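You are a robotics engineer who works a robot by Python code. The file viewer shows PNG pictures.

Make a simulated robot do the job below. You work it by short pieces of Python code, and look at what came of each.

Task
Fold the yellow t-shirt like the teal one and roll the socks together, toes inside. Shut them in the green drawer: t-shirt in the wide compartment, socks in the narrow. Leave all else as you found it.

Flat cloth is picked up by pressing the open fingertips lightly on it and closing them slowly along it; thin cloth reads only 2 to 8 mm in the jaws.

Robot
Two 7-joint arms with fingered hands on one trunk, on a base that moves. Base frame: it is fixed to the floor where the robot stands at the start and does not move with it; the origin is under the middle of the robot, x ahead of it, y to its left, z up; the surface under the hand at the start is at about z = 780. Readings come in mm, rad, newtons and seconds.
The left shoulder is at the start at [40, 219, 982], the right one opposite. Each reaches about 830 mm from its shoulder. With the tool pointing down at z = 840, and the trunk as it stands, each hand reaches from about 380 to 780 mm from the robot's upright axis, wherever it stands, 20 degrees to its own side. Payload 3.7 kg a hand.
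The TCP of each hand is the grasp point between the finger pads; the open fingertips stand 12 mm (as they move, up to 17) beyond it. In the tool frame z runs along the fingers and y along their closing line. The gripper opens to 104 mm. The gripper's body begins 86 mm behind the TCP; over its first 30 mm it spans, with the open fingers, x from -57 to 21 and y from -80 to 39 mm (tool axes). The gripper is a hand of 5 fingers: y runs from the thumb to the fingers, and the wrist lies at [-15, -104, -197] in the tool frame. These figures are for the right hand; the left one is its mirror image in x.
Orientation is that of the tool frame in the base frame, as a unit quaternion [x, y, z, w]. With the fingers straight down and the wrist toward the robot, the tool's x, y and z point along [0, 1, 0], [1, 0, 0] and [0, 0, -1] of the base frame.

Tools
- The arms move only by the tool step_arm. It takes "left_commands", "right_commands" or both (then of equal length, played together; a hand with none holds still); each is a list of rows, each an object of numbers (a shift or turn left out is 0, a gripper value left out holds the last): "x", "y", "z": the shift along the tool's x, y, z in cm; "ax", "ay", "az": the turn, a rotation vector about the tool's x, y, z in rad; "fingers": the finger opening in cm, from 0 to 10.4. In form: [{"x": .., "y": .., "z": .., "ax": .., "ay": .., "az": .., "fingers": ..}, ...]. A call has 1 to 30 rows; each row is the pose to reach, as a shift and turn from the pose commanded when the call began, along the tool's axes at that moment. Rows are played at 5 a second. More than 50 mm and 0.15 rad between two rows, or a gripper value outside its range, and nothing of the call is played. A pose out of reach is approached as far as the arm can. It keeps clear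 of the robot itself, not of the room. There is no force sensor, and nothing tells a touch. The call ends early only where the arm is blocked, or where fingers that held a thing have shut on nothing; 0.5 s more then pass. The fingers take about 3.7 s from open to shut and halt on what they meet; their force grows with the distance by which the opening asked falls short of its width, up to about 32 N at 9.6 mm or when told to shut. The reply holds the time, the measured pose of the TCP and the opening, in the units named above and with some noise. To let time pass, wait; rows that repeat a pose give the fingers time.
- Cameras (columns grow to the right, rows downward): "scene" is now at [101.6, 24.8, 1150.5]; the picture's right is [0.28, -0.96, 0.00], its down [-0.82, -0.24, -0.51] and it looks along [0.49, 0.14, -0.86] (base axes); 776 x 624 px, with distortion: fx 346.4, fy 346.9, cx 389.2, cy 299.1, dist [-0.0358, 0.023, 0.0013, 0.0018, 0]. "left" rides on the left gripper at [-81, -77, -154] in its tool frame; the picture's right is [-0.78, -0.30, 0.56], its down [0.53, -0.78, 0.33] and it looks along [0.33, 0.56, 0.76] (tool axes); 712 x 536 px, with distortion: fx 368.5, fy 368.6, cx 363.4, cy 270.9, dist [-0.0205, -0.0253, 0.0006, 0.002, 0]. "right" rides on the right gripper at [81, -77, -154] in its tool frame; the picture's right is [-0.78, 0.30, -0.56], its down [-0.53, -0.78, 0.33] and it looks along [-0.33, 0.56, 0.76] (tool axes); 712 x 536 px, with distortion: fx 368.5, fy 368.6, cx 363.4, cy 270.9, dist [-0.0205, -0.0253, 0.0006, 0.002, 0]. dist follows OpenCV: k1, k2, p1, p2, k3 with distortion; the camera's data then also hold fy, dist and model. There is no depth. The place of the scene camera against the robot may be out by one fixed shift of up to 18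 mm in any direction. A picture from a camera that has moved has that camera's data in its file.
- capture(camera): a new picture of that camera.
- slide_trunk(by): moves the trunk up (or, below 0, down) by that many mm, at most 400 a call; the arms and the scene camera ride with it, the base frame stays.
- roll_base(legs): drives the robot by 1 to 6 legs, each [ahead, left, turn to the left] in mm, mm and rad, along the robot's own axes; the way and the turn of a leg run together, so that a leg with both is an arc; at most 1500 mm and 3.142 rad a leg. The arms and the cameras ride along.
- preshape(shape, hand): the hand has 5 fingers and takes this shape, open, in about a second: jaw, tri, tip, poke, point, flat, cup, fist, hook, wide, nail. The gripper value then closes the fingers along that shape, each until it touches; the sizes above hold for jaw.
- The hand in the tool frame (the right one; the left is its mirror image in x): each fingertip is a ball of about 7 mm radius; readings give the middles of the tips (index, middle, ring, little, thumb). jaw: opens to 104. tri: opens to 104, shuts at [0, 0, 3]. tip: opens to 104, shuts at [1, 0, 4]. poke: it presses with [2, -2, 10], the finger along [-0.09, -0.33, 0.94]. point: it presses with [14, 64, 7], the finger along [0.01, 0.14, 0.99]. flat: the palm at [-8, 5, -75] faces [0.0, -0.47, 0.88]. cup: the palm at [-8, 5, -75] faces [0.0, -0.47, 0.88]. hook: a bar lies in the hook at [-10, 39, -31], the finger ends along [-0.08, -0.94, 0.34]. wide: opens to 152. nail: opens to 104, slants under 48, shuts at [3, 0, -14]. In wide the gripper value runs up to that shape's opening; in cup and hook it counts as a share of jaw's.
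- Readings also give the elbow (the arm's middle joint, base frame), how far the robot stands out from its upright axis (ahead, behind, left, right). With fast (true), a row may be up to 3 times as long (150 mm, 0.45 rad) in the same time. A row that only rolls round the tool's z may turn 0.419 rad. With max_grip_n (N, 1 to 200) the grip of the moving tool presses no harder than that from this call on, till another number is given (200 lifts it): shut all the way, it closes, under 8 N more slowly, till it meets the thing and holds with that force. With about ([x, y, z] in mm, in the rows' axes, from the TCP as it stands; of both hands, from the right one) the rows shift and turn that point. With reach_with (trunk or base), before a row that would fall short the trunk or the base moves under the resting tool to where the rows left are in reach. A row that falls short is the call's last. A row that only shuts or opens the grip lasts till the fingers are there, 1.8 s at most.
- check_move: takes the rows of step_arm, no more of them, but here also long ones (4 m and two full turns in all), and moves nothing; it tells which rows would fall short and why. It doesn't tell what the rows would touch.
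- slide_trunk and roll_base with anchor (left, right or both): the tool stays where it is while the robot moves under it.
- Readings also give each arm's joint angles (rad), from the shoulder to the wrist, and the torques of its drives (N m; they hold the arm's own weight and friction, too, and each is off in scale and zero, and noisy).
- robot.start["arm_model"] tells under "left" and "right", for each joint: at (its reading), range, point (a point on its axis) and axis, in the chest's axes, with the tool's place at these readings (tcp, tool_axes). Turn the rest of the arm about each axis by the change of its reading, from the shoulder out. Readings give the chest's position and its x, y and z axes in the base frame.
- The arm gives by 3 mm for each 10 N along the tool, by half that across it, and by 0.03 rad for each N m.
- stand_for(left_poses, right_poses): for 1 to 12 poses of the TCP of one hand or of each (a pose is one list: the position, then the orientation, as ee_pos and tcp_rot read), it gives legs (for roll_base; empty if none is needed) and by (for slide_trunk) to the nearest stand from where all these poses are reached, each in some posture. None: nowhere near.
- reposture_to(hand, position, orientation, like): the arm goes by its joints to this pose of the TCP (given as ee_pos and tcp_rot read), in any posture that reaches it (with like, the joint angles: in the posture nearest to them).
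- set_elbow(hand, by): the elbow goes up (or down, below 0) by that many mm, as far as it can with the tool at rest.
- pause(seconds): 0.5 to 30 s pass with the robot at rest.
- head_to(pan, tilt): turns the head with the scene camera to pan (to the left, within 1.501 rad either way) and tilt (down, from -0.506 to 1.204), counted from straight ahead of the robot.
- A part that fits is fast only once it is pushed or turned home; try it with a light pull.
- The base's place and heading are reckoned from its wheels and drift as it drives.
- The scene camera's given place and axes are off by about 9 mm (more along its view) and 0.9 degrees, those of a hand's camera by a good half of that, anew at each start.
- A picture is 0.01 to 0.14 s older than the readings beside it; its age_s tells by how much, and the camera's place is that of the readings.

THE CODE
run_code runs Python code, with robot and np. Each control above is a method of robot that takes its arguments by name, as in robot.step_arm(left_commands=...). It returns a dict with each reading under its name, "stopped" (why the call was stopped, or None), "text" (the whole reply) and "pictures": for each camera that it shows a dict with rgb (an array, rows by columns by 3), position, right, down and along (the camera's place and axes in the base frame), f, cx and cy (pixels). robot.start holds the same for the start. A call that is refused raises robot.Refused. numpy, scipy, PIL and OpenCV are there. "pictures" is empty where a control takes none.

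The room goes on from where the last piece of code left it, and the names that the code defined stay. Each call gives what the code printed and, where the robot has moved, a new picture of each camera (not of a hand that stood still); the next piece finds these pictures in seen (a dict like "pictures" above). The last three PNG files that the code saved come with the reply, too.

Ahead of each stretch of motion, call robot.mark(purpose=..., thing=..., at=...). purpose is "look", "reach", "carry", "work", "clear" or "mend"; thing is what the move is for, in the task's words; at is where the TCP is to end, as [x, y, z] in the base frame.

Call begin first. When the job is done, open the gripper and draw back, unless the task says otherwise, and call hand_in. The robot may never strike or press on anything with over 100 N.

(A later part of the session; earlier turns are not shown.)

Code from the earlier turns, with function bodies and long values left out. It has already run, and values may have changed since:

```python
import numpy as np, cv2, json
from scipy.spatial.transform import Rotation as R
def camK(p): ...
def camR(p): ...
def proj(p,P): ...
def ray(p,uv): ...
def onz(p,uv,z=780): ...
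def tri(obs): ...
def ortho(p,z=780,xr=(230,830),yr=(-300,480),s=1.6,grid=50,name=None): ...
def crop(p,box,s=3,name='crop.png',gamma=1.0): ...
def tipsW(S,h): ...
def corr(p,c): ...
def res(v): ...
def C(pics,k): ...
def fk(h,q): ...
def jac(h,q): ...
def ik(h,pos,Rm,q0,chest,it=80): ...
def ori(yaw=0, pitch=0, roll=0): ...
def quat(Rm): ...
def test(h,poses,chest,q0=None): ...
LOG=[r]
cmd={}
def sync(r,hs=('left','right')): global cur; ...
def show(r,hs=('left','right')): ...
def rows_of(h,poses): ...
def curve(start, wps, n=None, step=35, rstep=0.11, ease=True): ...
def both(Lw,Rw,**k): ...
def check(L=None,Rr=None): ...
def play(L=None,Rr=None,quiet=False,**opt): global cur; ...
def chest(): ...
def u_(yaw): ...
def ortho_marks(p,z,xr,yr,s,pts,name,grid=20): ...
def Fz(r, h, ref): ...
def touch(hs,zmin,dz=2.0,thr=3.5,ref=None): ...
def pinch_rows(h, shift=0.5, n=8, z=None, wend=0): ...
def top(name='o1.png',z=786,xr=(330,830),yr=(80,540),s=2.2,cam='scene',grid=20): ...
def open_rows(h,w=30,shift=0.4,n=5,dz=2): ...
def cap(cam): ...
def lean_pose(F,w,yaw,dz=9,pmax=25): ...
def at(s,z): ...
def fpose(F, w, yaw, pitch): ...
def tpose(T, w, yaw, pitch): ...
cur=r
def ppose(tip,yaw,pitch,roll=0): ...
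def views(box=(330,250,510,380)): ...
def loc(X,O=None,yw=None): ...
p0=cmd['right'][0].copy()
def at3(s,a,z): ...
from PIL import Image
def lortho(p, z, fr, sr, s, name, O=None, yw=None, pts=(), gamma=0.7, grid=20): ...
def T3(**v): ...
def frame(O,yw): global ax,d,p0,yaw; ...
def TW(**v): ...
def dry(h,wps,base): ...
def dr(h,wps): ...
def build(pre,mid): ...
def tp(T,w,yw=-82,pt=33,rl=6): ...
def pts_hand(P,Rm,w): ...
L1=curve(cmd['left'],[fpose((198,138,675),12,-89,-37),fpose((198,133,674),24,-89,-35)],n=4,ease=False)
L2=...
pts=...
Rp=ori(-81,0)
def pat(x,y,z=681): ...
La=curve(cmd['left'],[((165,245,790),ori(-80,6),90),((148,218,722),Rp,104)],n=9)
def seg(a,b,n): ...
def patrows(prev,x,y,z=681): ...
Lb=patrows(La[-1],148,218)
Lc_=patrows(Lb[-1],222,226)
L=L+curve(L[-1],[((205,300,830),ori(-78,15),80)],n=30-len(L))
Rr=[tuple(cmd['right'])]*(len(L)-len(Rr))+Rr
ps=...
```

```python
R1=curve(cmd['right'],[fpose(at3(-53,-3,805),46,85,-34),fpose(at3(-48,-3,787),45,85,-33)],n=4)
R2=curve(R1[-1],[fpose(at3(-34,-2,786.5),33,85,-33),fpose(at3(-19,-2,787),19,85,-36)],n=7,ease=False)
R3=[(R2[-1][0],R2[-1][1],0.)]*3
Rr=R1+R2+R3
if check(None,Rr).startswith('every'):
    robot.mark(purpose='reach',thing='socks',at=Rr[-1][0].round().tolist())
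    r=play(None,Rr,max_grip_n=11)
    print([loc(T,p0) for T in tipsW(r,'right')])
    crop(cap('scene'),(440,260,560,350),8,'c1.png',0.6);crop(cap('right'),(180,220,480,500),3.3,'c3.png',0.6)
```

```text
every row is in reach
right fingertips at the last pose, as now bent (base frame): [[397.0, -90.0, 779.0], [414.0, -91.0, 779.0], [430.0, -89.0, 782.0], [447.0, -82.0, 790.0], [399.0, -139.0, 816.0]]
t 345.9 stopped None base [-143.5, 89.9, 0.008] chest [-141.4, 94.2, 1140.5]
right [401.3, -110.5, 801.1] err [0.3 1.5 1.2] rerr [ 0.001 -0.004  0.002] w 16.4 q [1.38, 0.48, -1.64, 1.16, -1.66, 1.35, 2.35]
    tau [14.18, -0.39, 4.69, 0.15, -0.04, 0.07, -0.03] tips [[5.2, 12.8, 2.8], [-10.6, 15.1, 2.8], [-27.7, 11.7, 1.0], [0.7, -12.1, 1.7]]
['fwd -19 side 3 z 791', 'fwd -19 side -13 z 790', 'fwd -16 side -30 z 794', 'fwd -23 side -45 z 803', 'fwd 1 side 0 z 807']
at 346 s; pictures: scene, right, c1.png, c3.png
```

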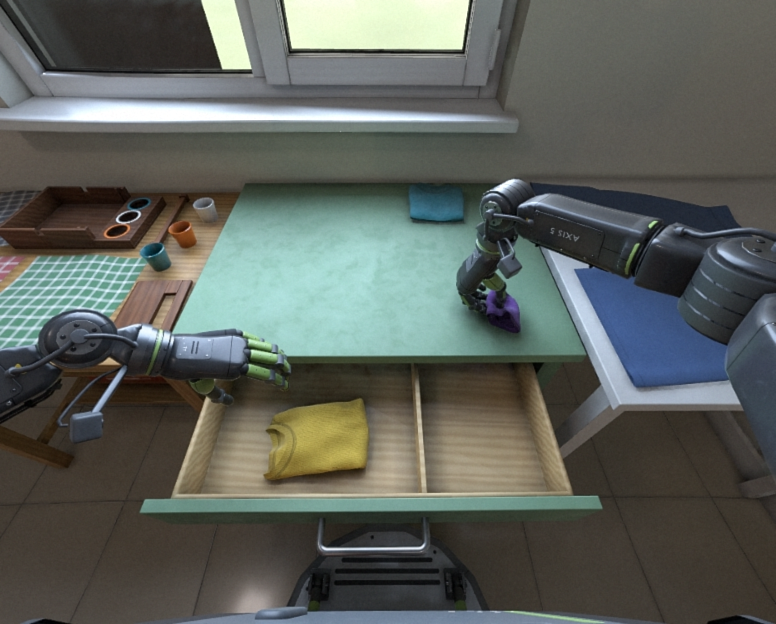

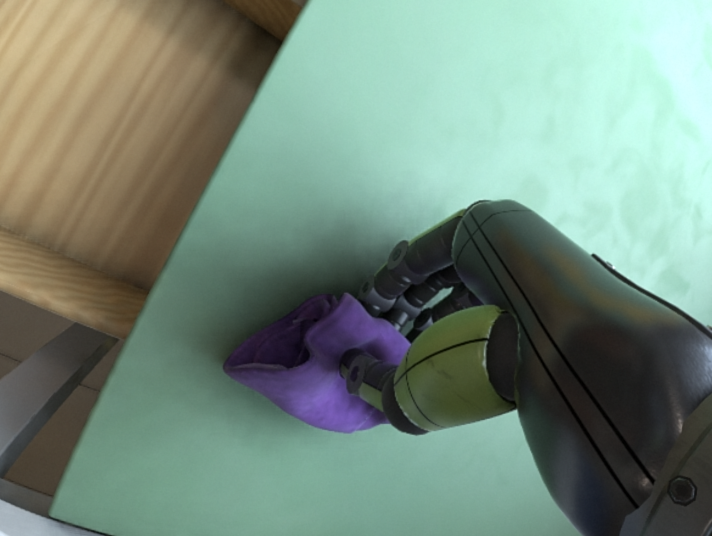

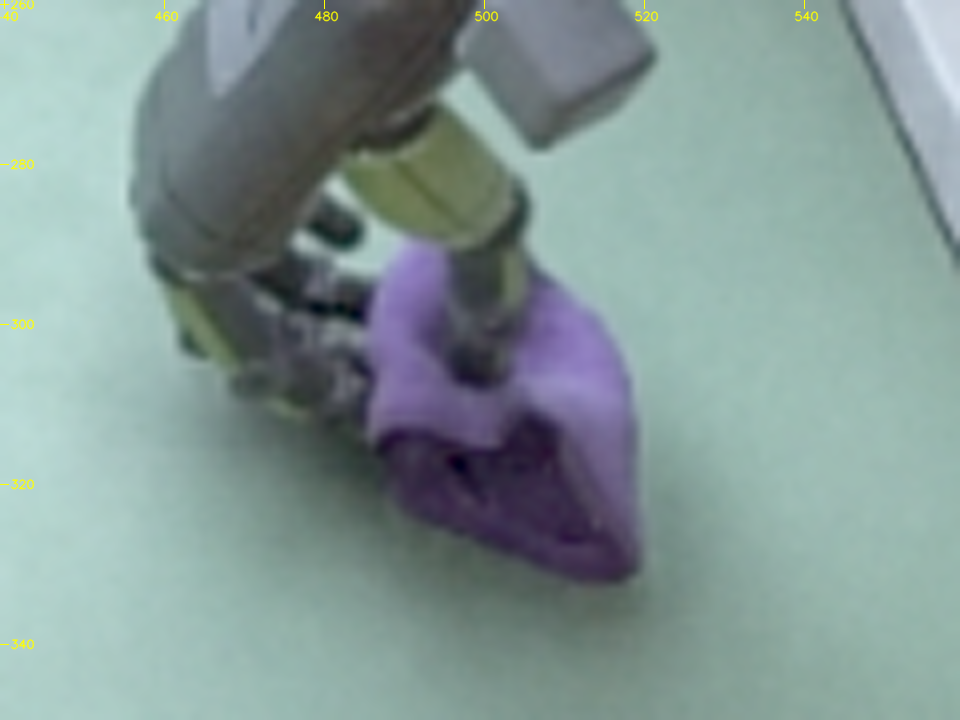

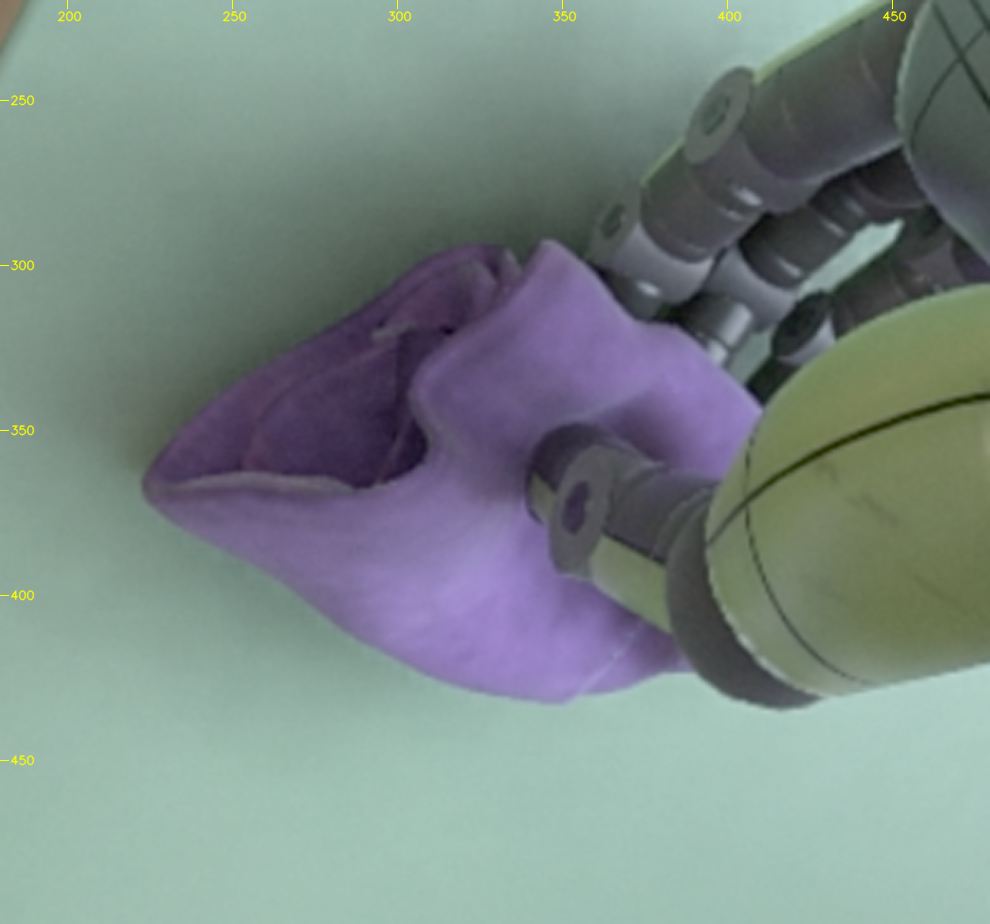

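```python
Rq=ori(85,-36)
Rr=curve(cmd['right'],[((398,-110,830),Rq,0),((330,-112,850),Rq,0),((225,-114,838),Rq,0),((197,-114,780),Rq,0),((195,-112,728),Rq,0)],step=24)
print(len(Rr))
if check(None,Rr).startswith('every'):
    robot.mark(purpose='carry',thing='socks',at=[195,-92,681])
    r=play(None,Rr)
    crop(cap('scene'),(440,370,600,490),6,'c1.png',0.6);crop(cap('right'),(180,220,480,500),3.3,'c3.png',0.6);crop(cap('left'),(370,40,530,200),5.5,'c2.png',0.5)
```

```text
17
every row is in reach
right fingertips at the last pose, as now bent (base frame): [[190.0, -103.0, 718.0], [207.0, -103.0, 717.0], [223.0, -105.0, 722.0], [239.0, -99.0, 731.0], [193.0, -123.0, 734.0]]
t 350.3 stopped None base [-143.5, 89.9, 0.008] chest [-141.9, 93.3, 1140.0]
right [194.3, -112.3, 728.0] err [-0.7 -0.3 -0. ] rerr [-0.002  0.004  0.002] w 14.4 q [1.22, 0.8, -1.81, 1.98, -2.01, 1.22, 2.94]
    tau [10.65, 1.04, 5.38, 2.37, 0.03, -0.02, -0.05] tips [[6.1, 12.6, 3.9], [-10.1, 14.7, 2.3], [-27.0, 10.3, -0.2], [1.6, -10.8, 2.5]]
at 351 s; pictures: scene, right, c1.png, c3.png, c2.png
```

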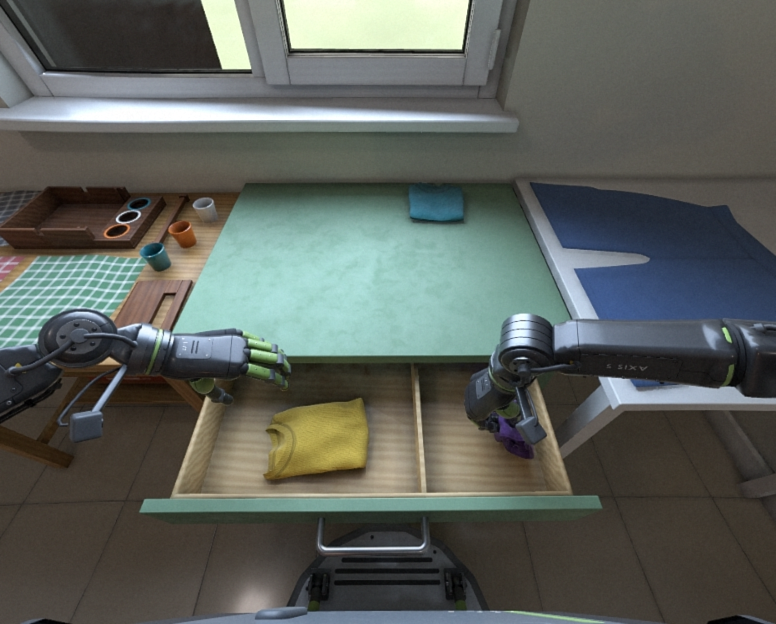

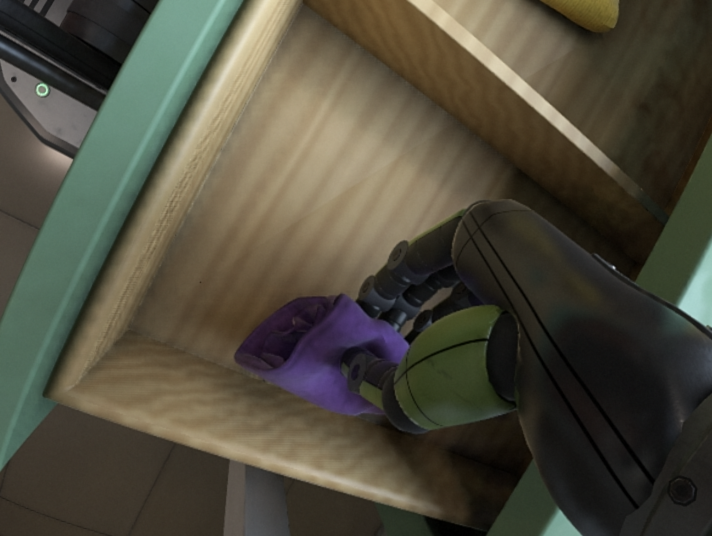

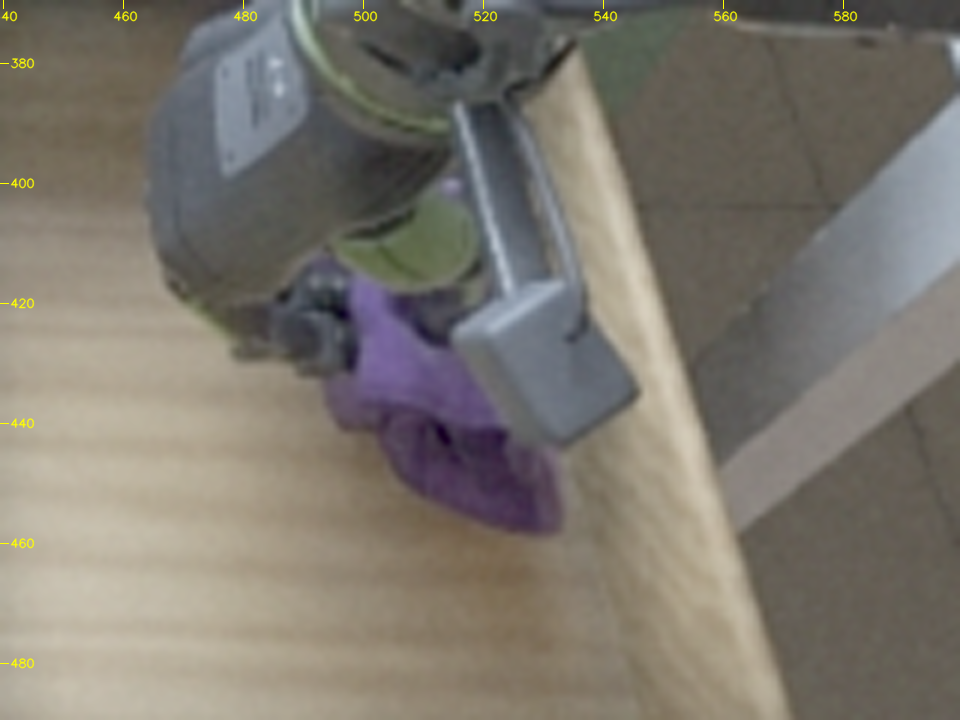

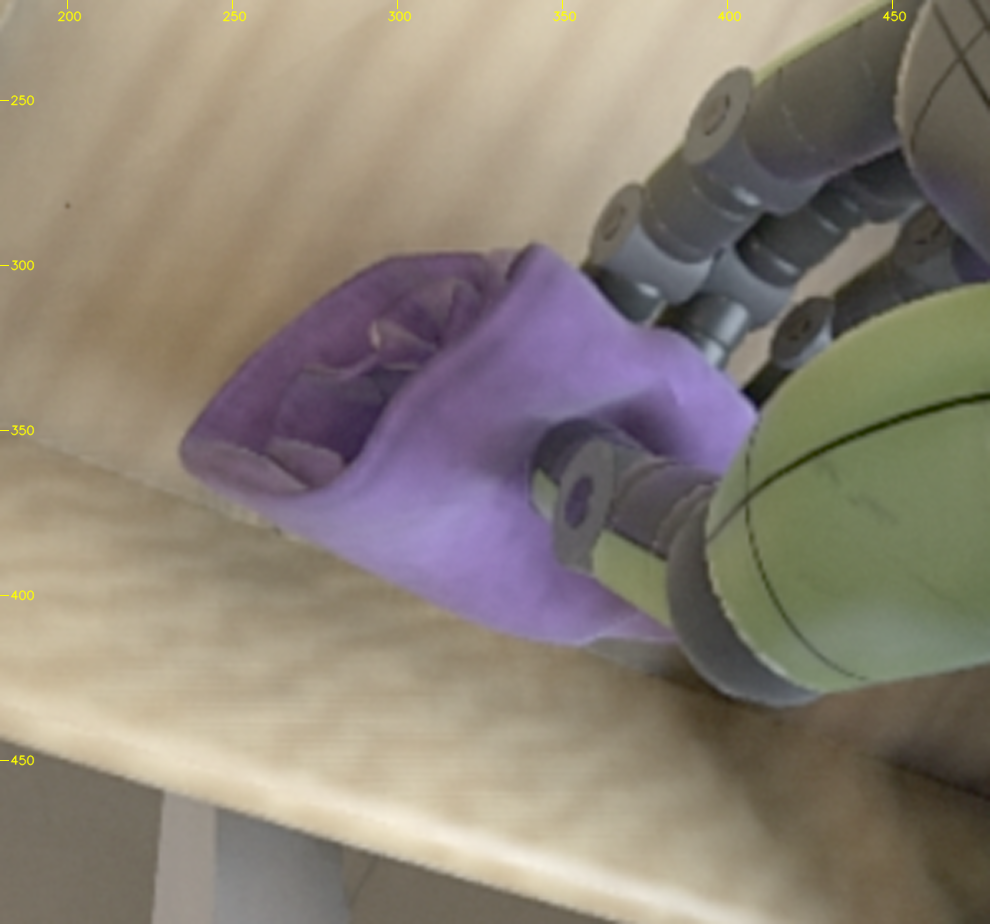

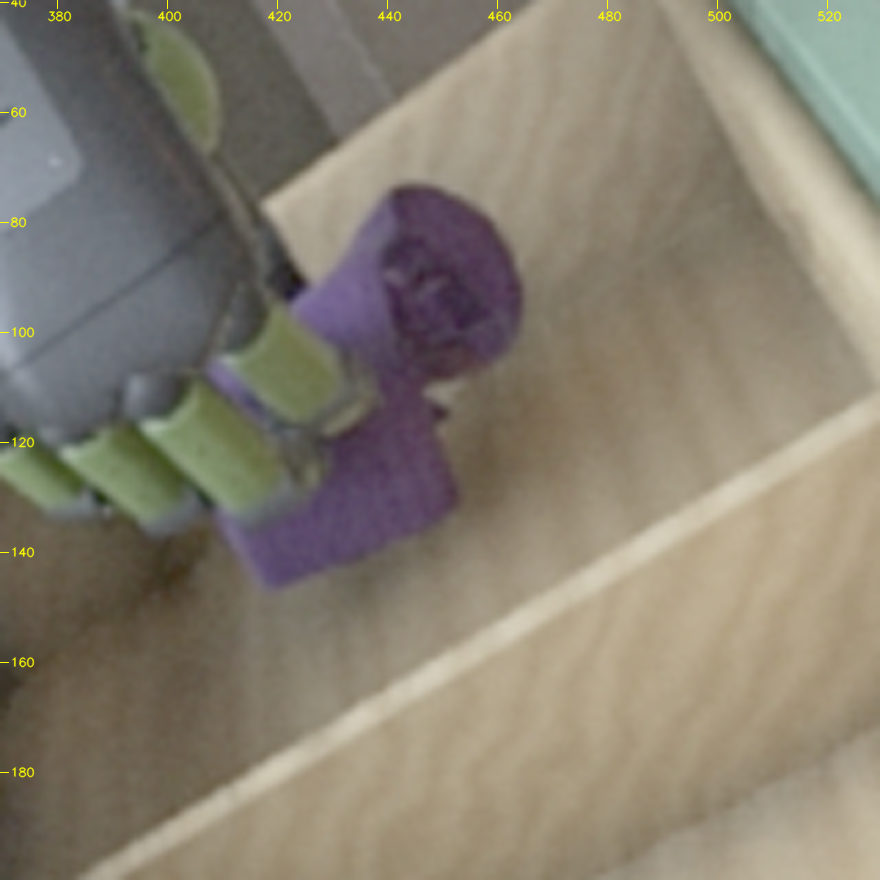

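```python
ps={k:cap(k) for k in ['scene','left','right']}
print('tail near corner',TW(scene=(496,440),left=(452,131)))
for z in (665,675,685): print(z,np.ravel(onz(ps['left'],(452,131),z)).round(),np.ravel(onz(ps['left'],(419,146),z)).round(),np.ravel(onz(ps['scene'],(496,440),z)).round())
print('roll front near',TW(scene=(531,457),right=(235,357)))
# floor height from the right camera: front right floor corner and divider foot
print('floor corner',[np.ravel(onz(ps['right'],(128,328),z)).round().tolist() for z in (654,659,664)],'top corner',[np.ravel(onz(ps['right'],(72,388),z)).round().tolist() for z in (728,733,738)])
```

```text
tail near corner (array([ 185. , -100.3,  678.8]), [2.0, 2.0])
665 [ 187. -123.  665.] [ 243. -139.  665.] [ 192. -105.  665.]
675 [ 184. -106.  675.] [ 238. -121.  675.] [ 188. -102.  675.]
685 [181. -88. 685.] [ 233. -102.  685.] [185. -99. 685.]
roll front near (array([ 142.7, -140.5,  731.3]), [4.0, 4.0])
floor corner [[89.0, -186.0, 654.0], [90.0, -184.0, 659.0], [90.0, -182.0, 664.0]] top corner [[89.0, -188.0, 728.0], [90.0, -184.0, 733.0], [91.0, -181.0, 738.0]]
at 351 s; pictures: none, as the robot has not moved
```

```python
Rr=curve(cmd['right'],[((195,-126,718),Rq,0),((195,-122,709),Rq,0),((195,-104,702),Rq,0),((195,-86,694),Rq,0),((195,-68,681),Rq,0)],step=9)
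print(len(Rr))
if check(None,Rr).startswith('every'):
    ref=cur
    r=play(None,Rr)
    print(tipsW(r,'right').round())
    crop(cap('scene'),(410,370,570,490),6,'c1.png',0.6);crop(cap('right'),(180,220,480,500),3.3,'c3.png',0.6);crop(cap('left'),(390,70,550,230),5.5,'c2.png',0.5)
```

```text
12
every row is in reach
right fingertips at the last pose, as now bent (base frame): [[190.0, -59.0, 670.0], [206.0, -59.0, 670.0], [223.0, -62.0, 675.0], [239.0, -56.0, 684.0], [193.0, -78.0, 686.0]]
t 353.6 stopped None base [-143.5, 89.9, 0.008] chest [-142.1, 93.7, 1140.7]
right [194.4, -67.7, 681.7] err [-0.6  0.3  0.7] rerr [-0.005  0.003 -0.   ] w 13.6 q [1.12, 0.63, -1.82, 1.83, -2.09, 1.18, 3.01]
    tau [9.69, -0.47, 4.73, 2.46, 0.04, -0.34, 0.0] tips [[6.1, 12.6, 3.9], [-11.6, 14.0, 2.6], [-27.0, 10.3, -0.2], [-0.4, -11.4, 2.5]]
[[189. -59. 671.]
 [207. -59. 671.]
 [222. -62. 676.]
 [239. -55. 685.]
 [194. -78. 686.]]
at 354 s; pictures: scene, right, c1.png, c3.png, c2.png
```

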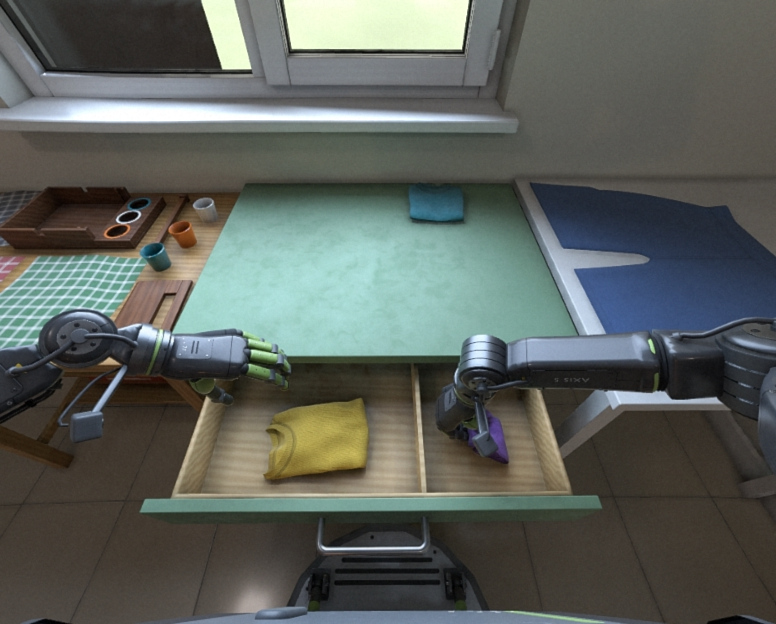

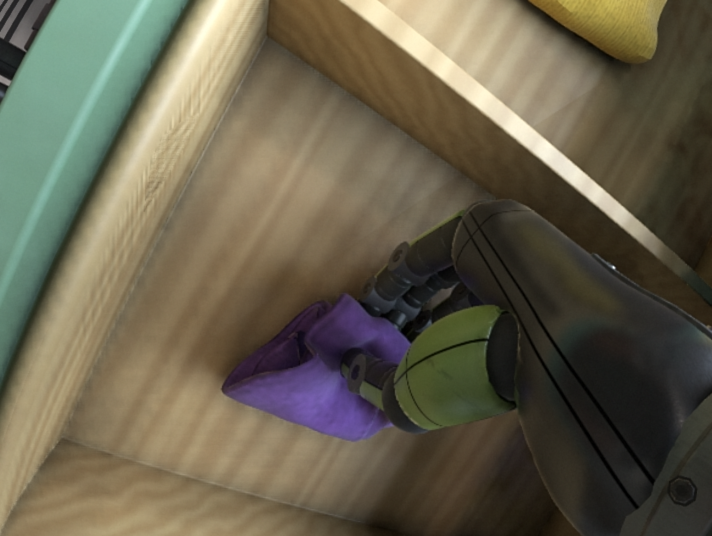

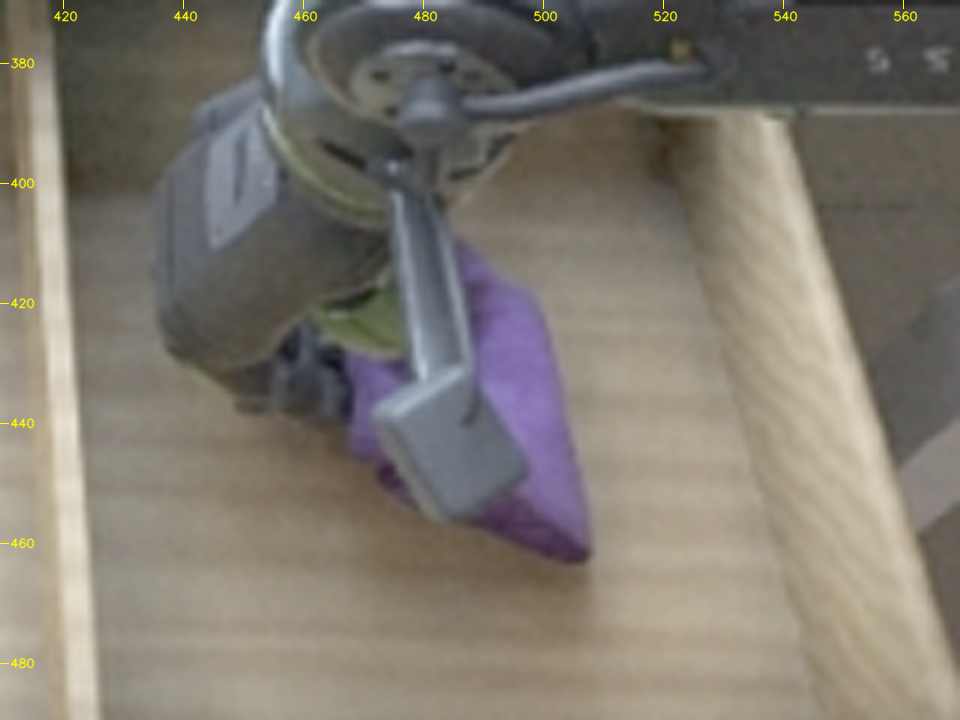

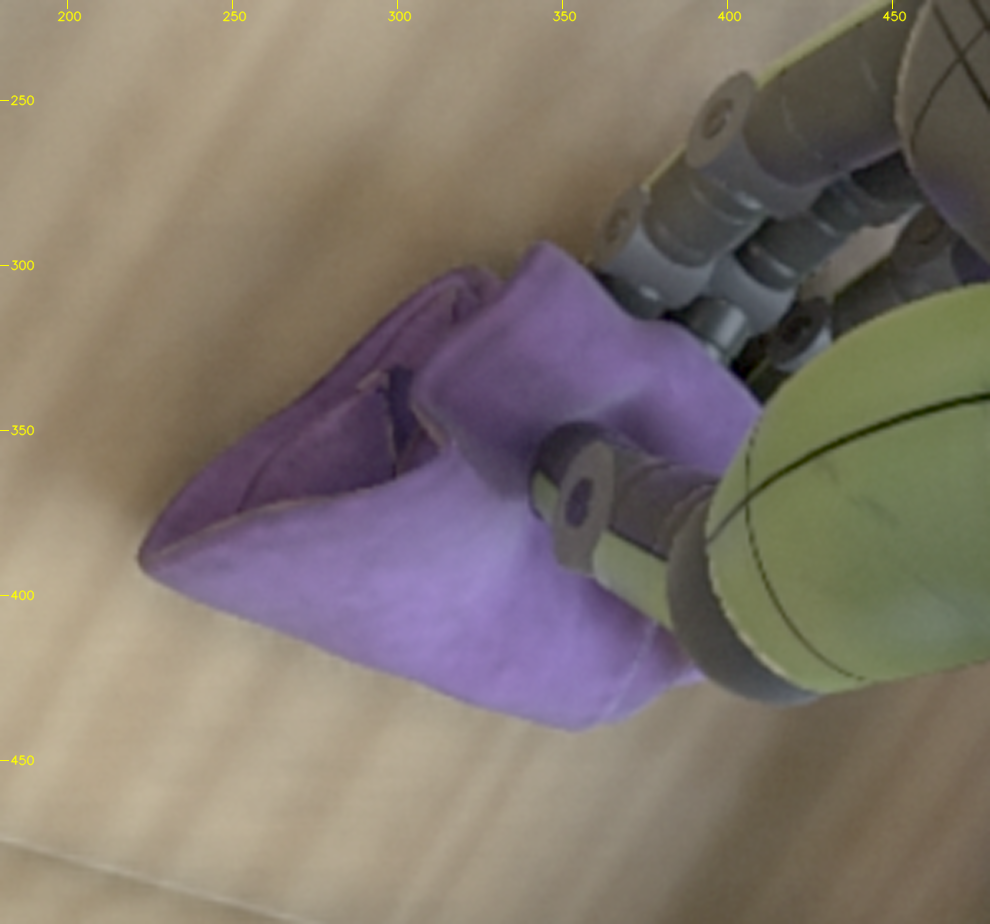

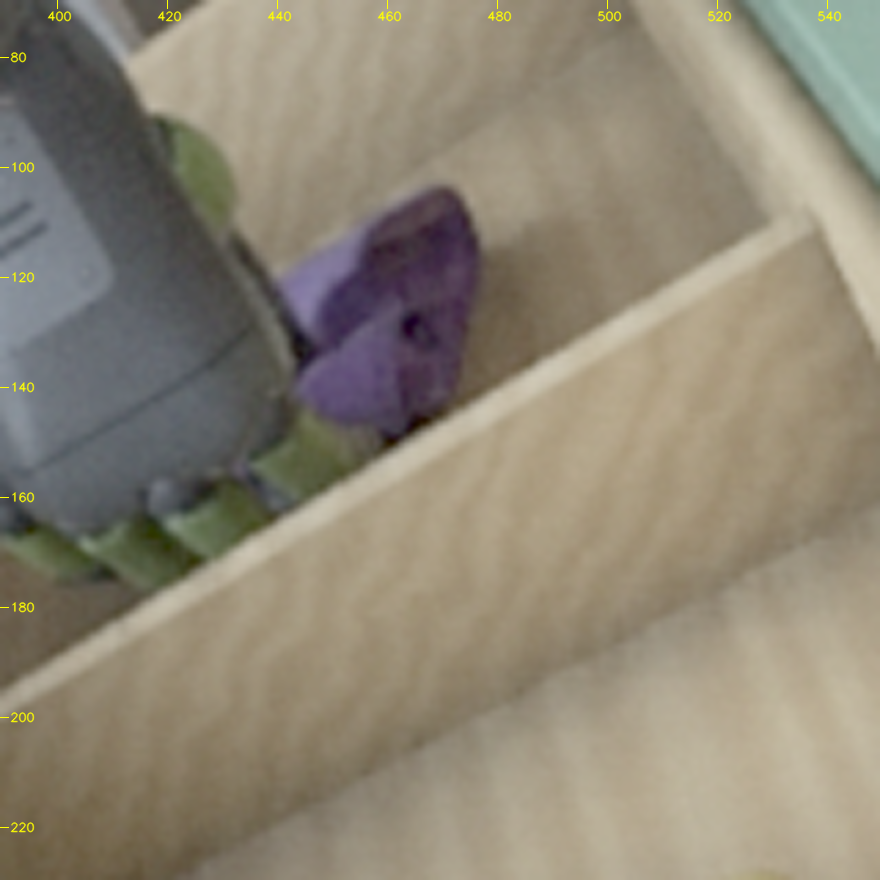

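```python
R1=curve(cmd['right'],[tpose((194,-80,688),22,85,-30),tpose((194,-82,690),38,85,-22)],n=5,ease=False)
R2=curve(R1[-1],[tpose((194,-84,712),48,85,-22),((196,-75,770),ori(84,-12),54),((205,-130,850),ori(78,8),56)],step=24,rstep=0.12)
Rr=R1+R2
print(len(Rr))
if check(None,Rr).startswith('every'):
    robot.mark(purpose='clear',thing='socks',at=Rr[-1][0].round().tolist())
    r=play(None,Rr,max_grip_n=25)
    crop(cap('scene'),(420,385,560,490),7,'c1.png',0.6);crop(cap('right'),(140,180,440,460),3.3,'c3.png',0.6);crop(cap('left'),(410,70,520,180),8,'c2.png',0.5)
```

```text
15
every row is in reach
right fingertips at the last pose, as now bent (base frame): [[202.0, -115.0, 848.0], [219.0, -118.0, 849.0], [234.0, -126.0, 850.0], [249.0, -130.0, 863.0], [203.0, -140.0, 847.0]]
t 357.3 stopped None base [-143.5, 89.9, 0.008] chest [-142.5, 92.4, 1140.5]
right [204.5, -130.3, 850.5] err [-0.5 -0.3  0.5] rerr [-0.003 -0.005  0.   ] w 54.4 q [1.12, 1.4, -1.46, 2.1, -1.17, 0.75, 2.16]
    tau [5.85, 2.65, 6.05, 1.11, 0.57, -0.47, -0.05] tips [[6.2, 34.6, 3.6], [-11.7, 34.3, 4.6], [-27.7, 35.1, 0.4], [0.0, -34.5, 2.6]]
at 357 s; pictures: scene, right, c1.png, c3.png, c2.png
```

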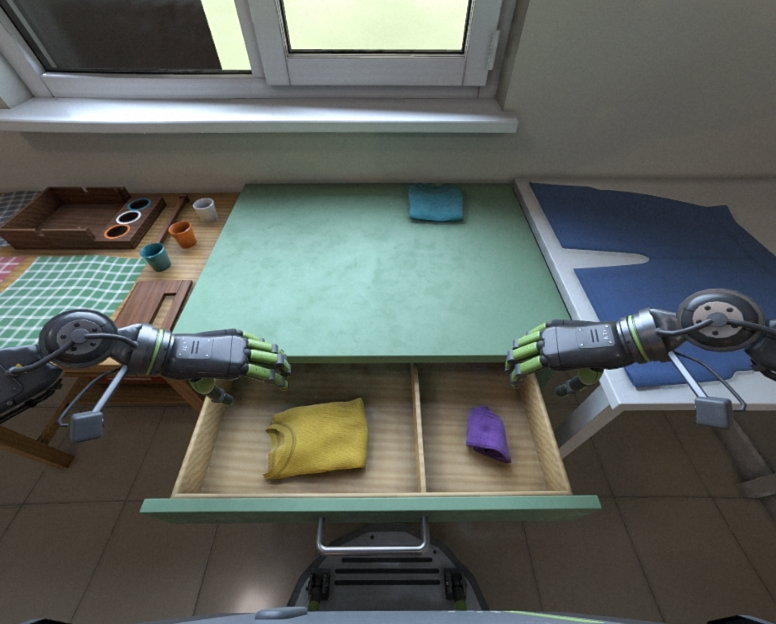

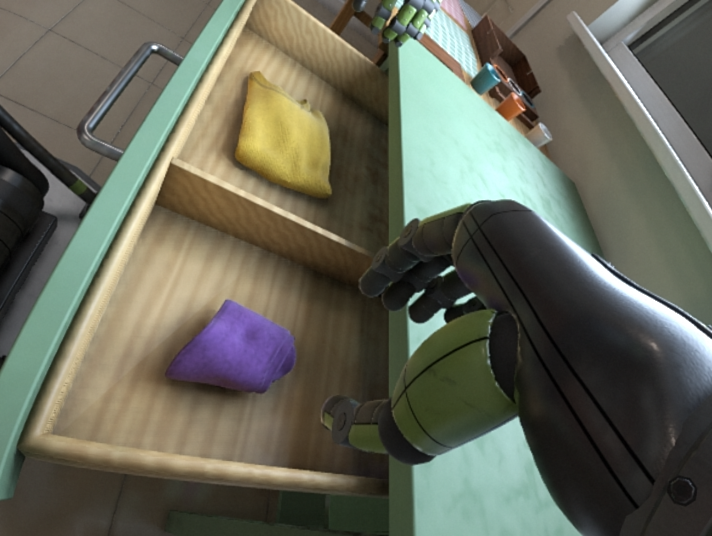

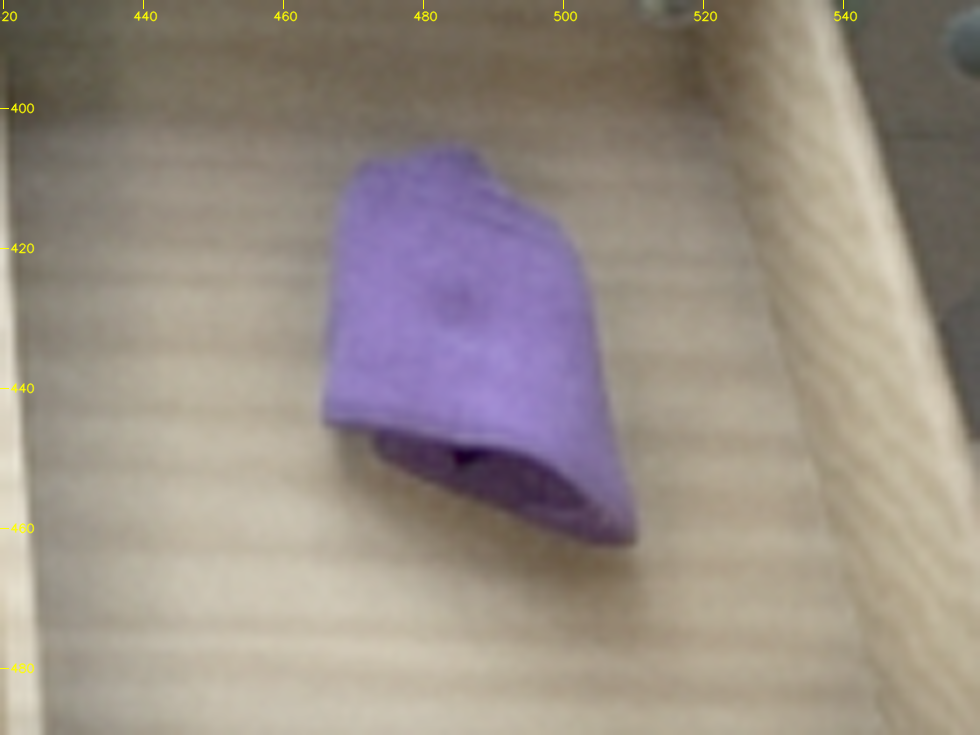

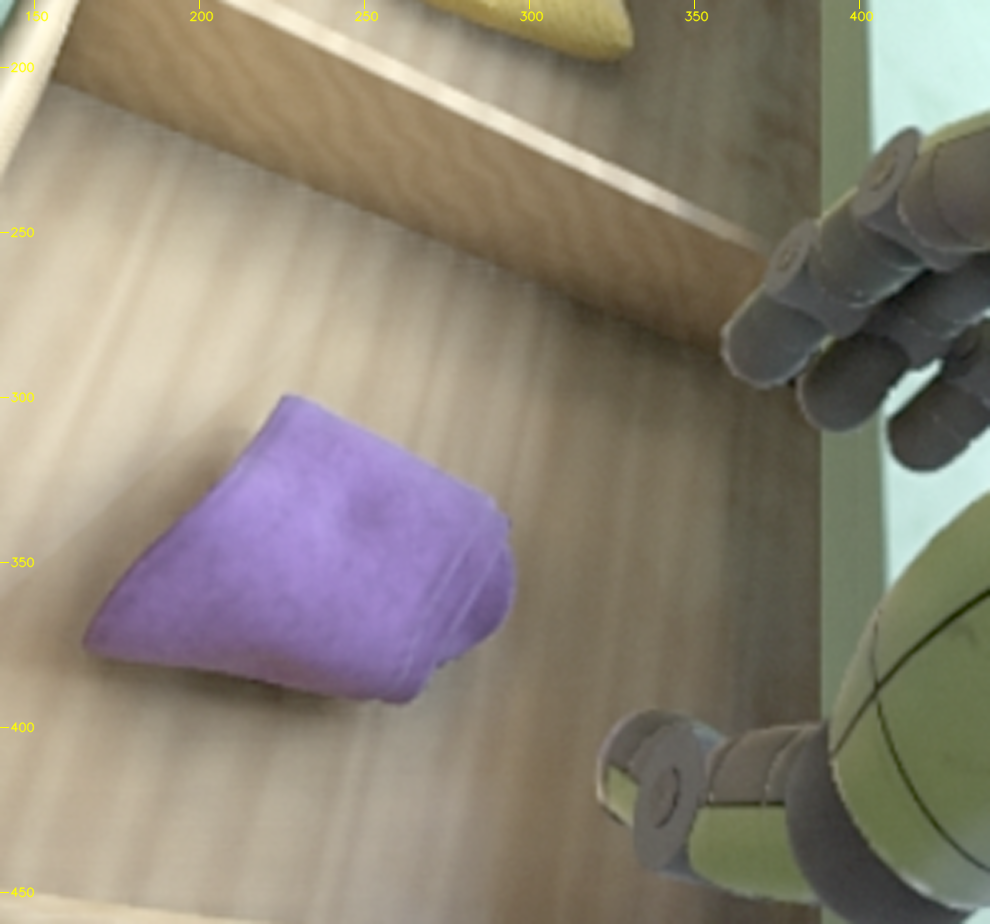

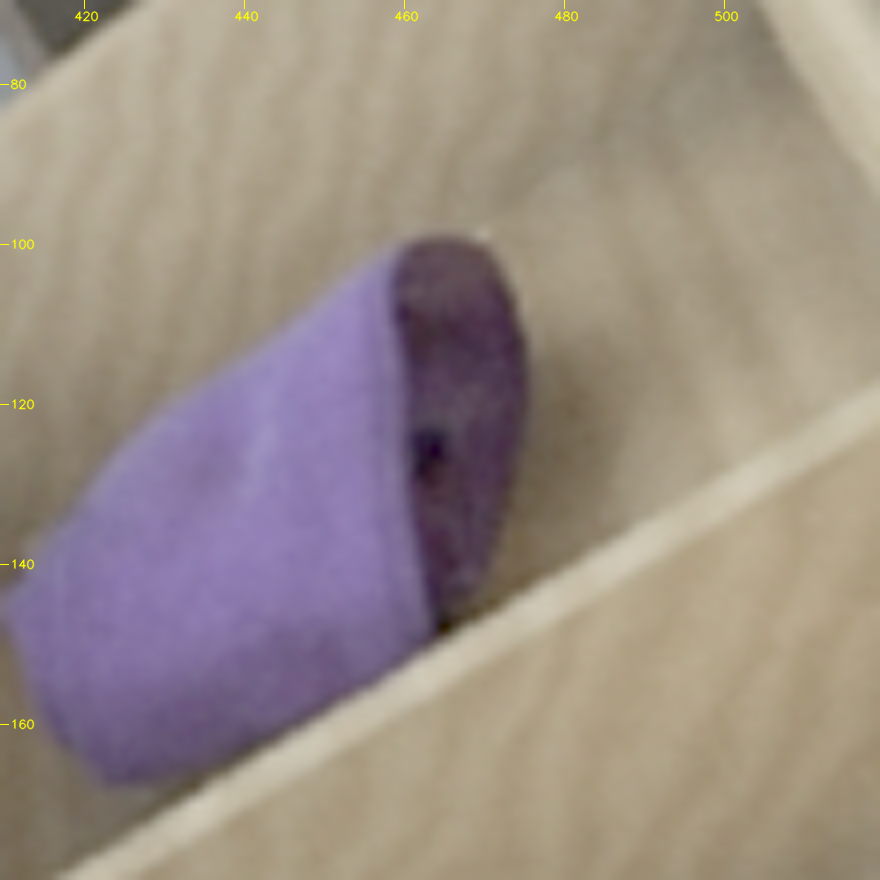

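```python
print(cmd)
from PIL import Image
p=cap('scene')
Image.fromarray(p['rgb']).save('s.png')
p=cap('left')
Image.fromarray(p['rgb']).save('l.png')
p=cap('right')
Image.fromarray(p['rgb']).save('r.png')
```

```text
{'left': [array([205., 300., 830.]), array([[ 0.978,  0.201,  0.054],
       [ 0.208, -0.945, -0.253],
       [-0.   ,  0.259, -0.966]]), 80.0], 'right': [array([ 205., -130.,  850.]), array([[-0.978,  0.206,  0.029],
       [ 0.208,  0.969,  0.136],
       [-0.   ,  0.139, -0.99 ]]), 56.0]}
at 357 s; pictures: s.png, l.png, r.png
```

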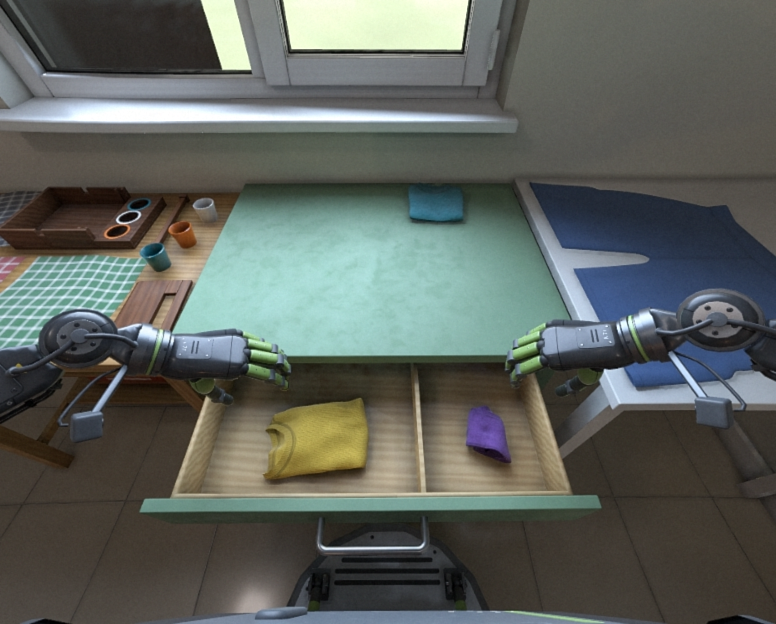

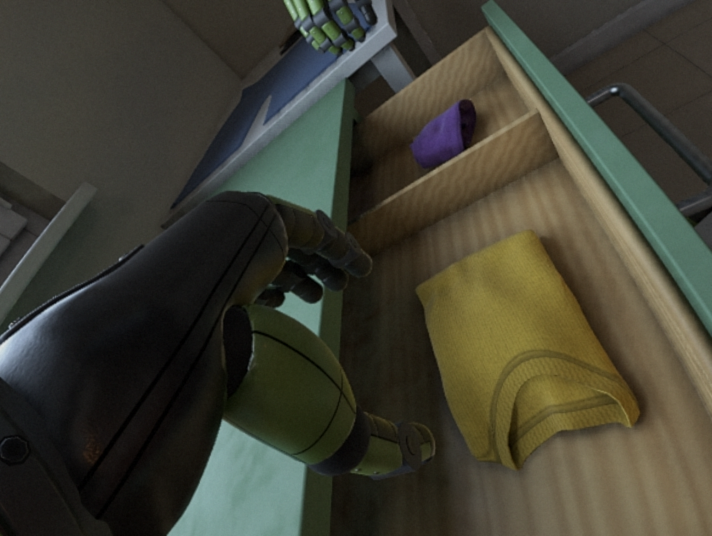

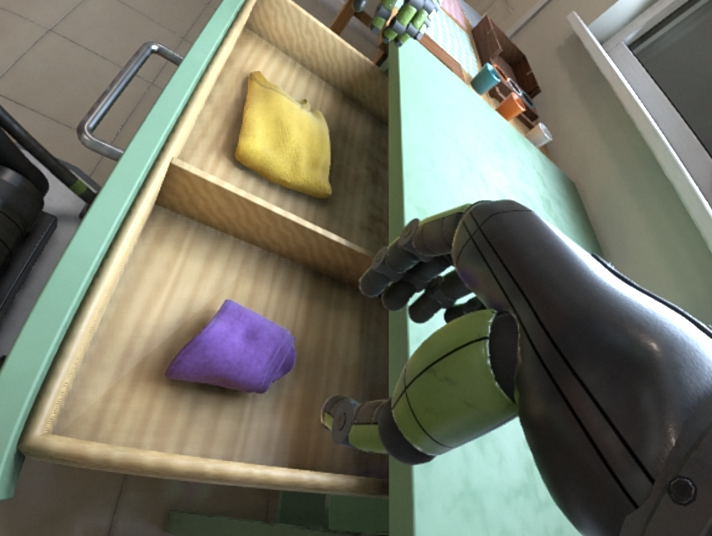

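```python
# earlier postures at the handle
for l in LOG:
    p=l['left_ee_pos']
    if p[2]<790 and p[0]<330 and abs(R.from_quat(l['left_tcp_rot']).as_matrix()[2,2])<0.75:
        print(l['time'],l['robot x, y, heading'],l['chest position'],p,l['left_joint angles'],l['left_elbow'],l['left_width'])
```

```text
295.2 [-143.5, 89.9, 0.008] [-142.6, 90.9, 1140.7] [245.2, 120.5, 723.4] [-0.194, 0.19, -0.885, 1.702, -1.648, -0.916, 1.71] [-152.9, 357.0, 829.9] 44.8
298.5 [-143.4, 89.9, 0.008] [-141.3, 90.7, 1140.5] [281.3, 120.6, 694.7] [-0.091, 0.157, -0.871, 1.529, -1.655, -0.894, 1.801] [-121.0, 346.1, 826.0] 2.8
300.8 [-143.5, 89.9, 0.008] [-142.7, 91.2, 1140.9] [112.0, 118.7, 694.7] [-0.407, 0.264, -1.054, 1.672, -1.895, -1.155, 1.878] [-218.9, 377.0, 852.1] 2.8
303.1 [-143.5, 89.9, 0.008] [-142.6, 91.9, 1140.9] [20.0, 117.9, 694.6] [-0.264, 0.349, -1.534, 1.621, -1.765, -1.613, 1.852] [-184.2, 401.1, 847.0] 0.4
at 357 s; pictures: none, as the robot has not moved
```

```python
q0=np.array(cur['left_joint angles']);ch=chest()
def handpts(P,Rm,w):
    loc_=np.array([[-6,w/2+7,4],[11,w/2+7,4],[28,w/2+7,0],[43,w/2+9,-14],[0,-w/2-7,3],[0,w/2+35,-45],[50,w/2+30,-55],[0,-w/2-30,-30],[0,-72,-80],[57,39,-100],[-81,-77,-154],[15,-104,-197]],float);return P+loc_@Rm.T
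def yp(Rm):
    u=Rm[:,0]; yaw=np.degrees(np.arctan2(-u[0],u[1])); 
    M=R.from_euler('z',-yaw,degrees=True).as_matrix()@Rm
    return round(yaw),round(np.degrees(np.arctan2(M[0,2],-M[2,2]))),round(np.degrees(np.arcsin(u[2])))
for tgt,o,like in [((15,300,795),(-20,55),[-0.3,0.7,-1.0,2.2,-1.5,-0.9,1.9]),((15,300,795),(-35,55),[-0.2,0.8,-0.9,2.2,-1.4,-0.5,2.0])]:
    q1,e1,e2,pts=ik('left',tgt,ori(*o),like,ch)
    print(tgt,o,q1.round(2),round(e1,1),round(e2,3),'elbow',pts[3].round())
    for s in np.linspace(0,1,9):
        q=q0+(q1-q0)*s;p,Rm,pts,ax=fk('left',q);hp=handpts(p+ch,Rm,80*(1-s))
        print('  ',(p+ch).round(),yp(Rm),'low',hp[hp[:,2].argmin()].round(),'cam',hp[-2].round(),'elbow',(pts[3]+ch).round())
cands={
 'A':[((100,300,828),ori(-70,32),55),((20,295,795),ori(-48,50),25),((15,280,720),ori(-25,60),5),((45,270,688),ori(-15,64),0),((305,275,688),ori(-12,66),0)],
 'B':[((110,300,830),ori(-65,45),55),((20,295,795),ori(-40,58),25),((15,280,720),ori(-20,62),5),((45,270,688),ori(-12,64),0),((305,275,688),ori(-12,66),0)],
 'C':[((120,300,830),ori(-55,30),55),((20,295,795),ori(-30,45),25),((15,280,720),ori(-20,58),5),((45,270,688),ori(-12,64),0),((305,275,688),ori(-12,66),0)],
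}
for k,w in cands.items():
    L=curve(cmd['left'],w,step=40,rstep=0.12)
    print(k,len(L)); 
    t=robot.check_move(left_commands=rows_of('left',L[:30]))['text'];print(t[:700])
```

```text
(15, 300, 795) (-20, 55) [-0.66  1.19 -1.1   2.1  -2.11 -1.35  2.32] 0.0 0.0 elbow [-179.  598. 1029.]
   [204. 296. 831.] (-79, 15, 0) low [195. 340. 816.] cam [102. 392. 960.] elbow [ -54.  607. 1038.]
   [207. 290. 787.] (-69, 17, 2) low [194. 327. 772.] cam [ 85. 371. 909.] elbow [ -67.  606. 1030.]
   [201. 287. 752.] (-61, 20, 5) low [186. 317. 737.] cam [ 61. 352. 864.] elbow [ -82.  605. 1023.]
   [185. 286. 728.] (-54, 24, 7) low [170. 309. 712.] cam [ 31. 336. 828.] elbow [ -97.  604. 1019.]
   [162. 285. 716.] (-47, 29, 8) low [148. 302. 701.] cam [ -4. 322. 801.] elbow [-113.  603. 1017.]
   [131. 284. 717.] (-40, 35, 9) low [120. 296. 703.] cam [-44. 310. 787.] elbow [-129.  601. 1016.]
   [ 95. 285. 732.] (-33, 42, 8) low [ 87. 293. 718.] cam [-87. 298. 785.] elbow [-146.  600. 1018.]
   [ 56. 290. 758.] (-27, 48, 5) low [ 51. 293. 747.] cam [-130.  289.  797.] elbow [-163.  599. 1023.]
   [ 15. 300. 795.] (-20, 55, 0) low [-85. 337. 782.] cam [-173.  282.  820.] elbow [-179.  598. 1029.]
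(15, 300, 795) (-35, 55) [-0.43  1.34 -1.28  2.06 -2.21 -1.27  2.5 ] 0.0 0.0 elbow [-136.  615. 1057.]
   [204. 296. 831.] (-79, 15, 0) low [195. 340. 816.] cam [102. 392. 960.] elbow [ -54.  607. 1038.]
   [209. 299. 787.] (-69, 15, 2) low [195. 336. 773.] cam [ 88. 375. 912.] elbow [ -66.  608. 1036.]
   [204. 304. 751.] (-61, 17, 5) low [189. 335. 738.] cam [ 67. 363. 868.] elbow [ -77.  609. 1035.]
   [190. 307. 727.] (-55, 20, 8) low [175. 332. 713.] cam [ 39. 354. 832.] elbow [ -88.  610. 1036.]
   [168. 308. 715.] (-50, 25, 10) low [155. 328. 701.] cam [  5. 347. 806.] elbow [ -98.  611. 1038.]
   [137. 306. 715.] (-45, 32, 11) low [127. 320. 702.] cam [-34. 341. 791.] elbow [-109.  612. 1041.]
   [101. 302. 729.] (-41, 39, 9) low [ 93. 311. 717.] cam [-78. 336. 788.] elbow [-119.  613. 1045.]
   [ 59. 299. 756.] (-38, 47, 6) low [ 55. 304. 746.] cam [-124.  332.  798.] elbow [-128.  614. 1050.]
   [ 15. 300. 795.] (-35, 55, 0) low [-73. 361. 782.] cam [-171.  331.  820.] elbow [-136.  615. 1057.]
A 23
every row is in reach
left fingertips at the last pose, as now bent (base frame): [[326.0, 265.0, 729.0], [330.0, 281.0, 730.0], [329.0, 297.0, 732.0], [320.0, 316.0, 739.0], [288.0, 279.0, 643.0]]
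B 24
every row is in reach
left fingertips at the last pose, as now bent (base frame): [[326.0, 265.0, 729.0], [330.0, 281.0, 730.0], [329.0, 297.0, 732.0], [320.0, 316.0, 739.0], [288.0, 279.0, 643.0]]
C 23
every row is in reach
left fingertips at the last pose, as now bent (base frame): [[326.0, 265.0, 729.0], [330.0, 281.0, 730.0], [329.0, 297.0, 732.0], [320.0, 316.0, 739.0], [288.0, 279.0, 643.0]]
at 357 s; pictures: scene
```

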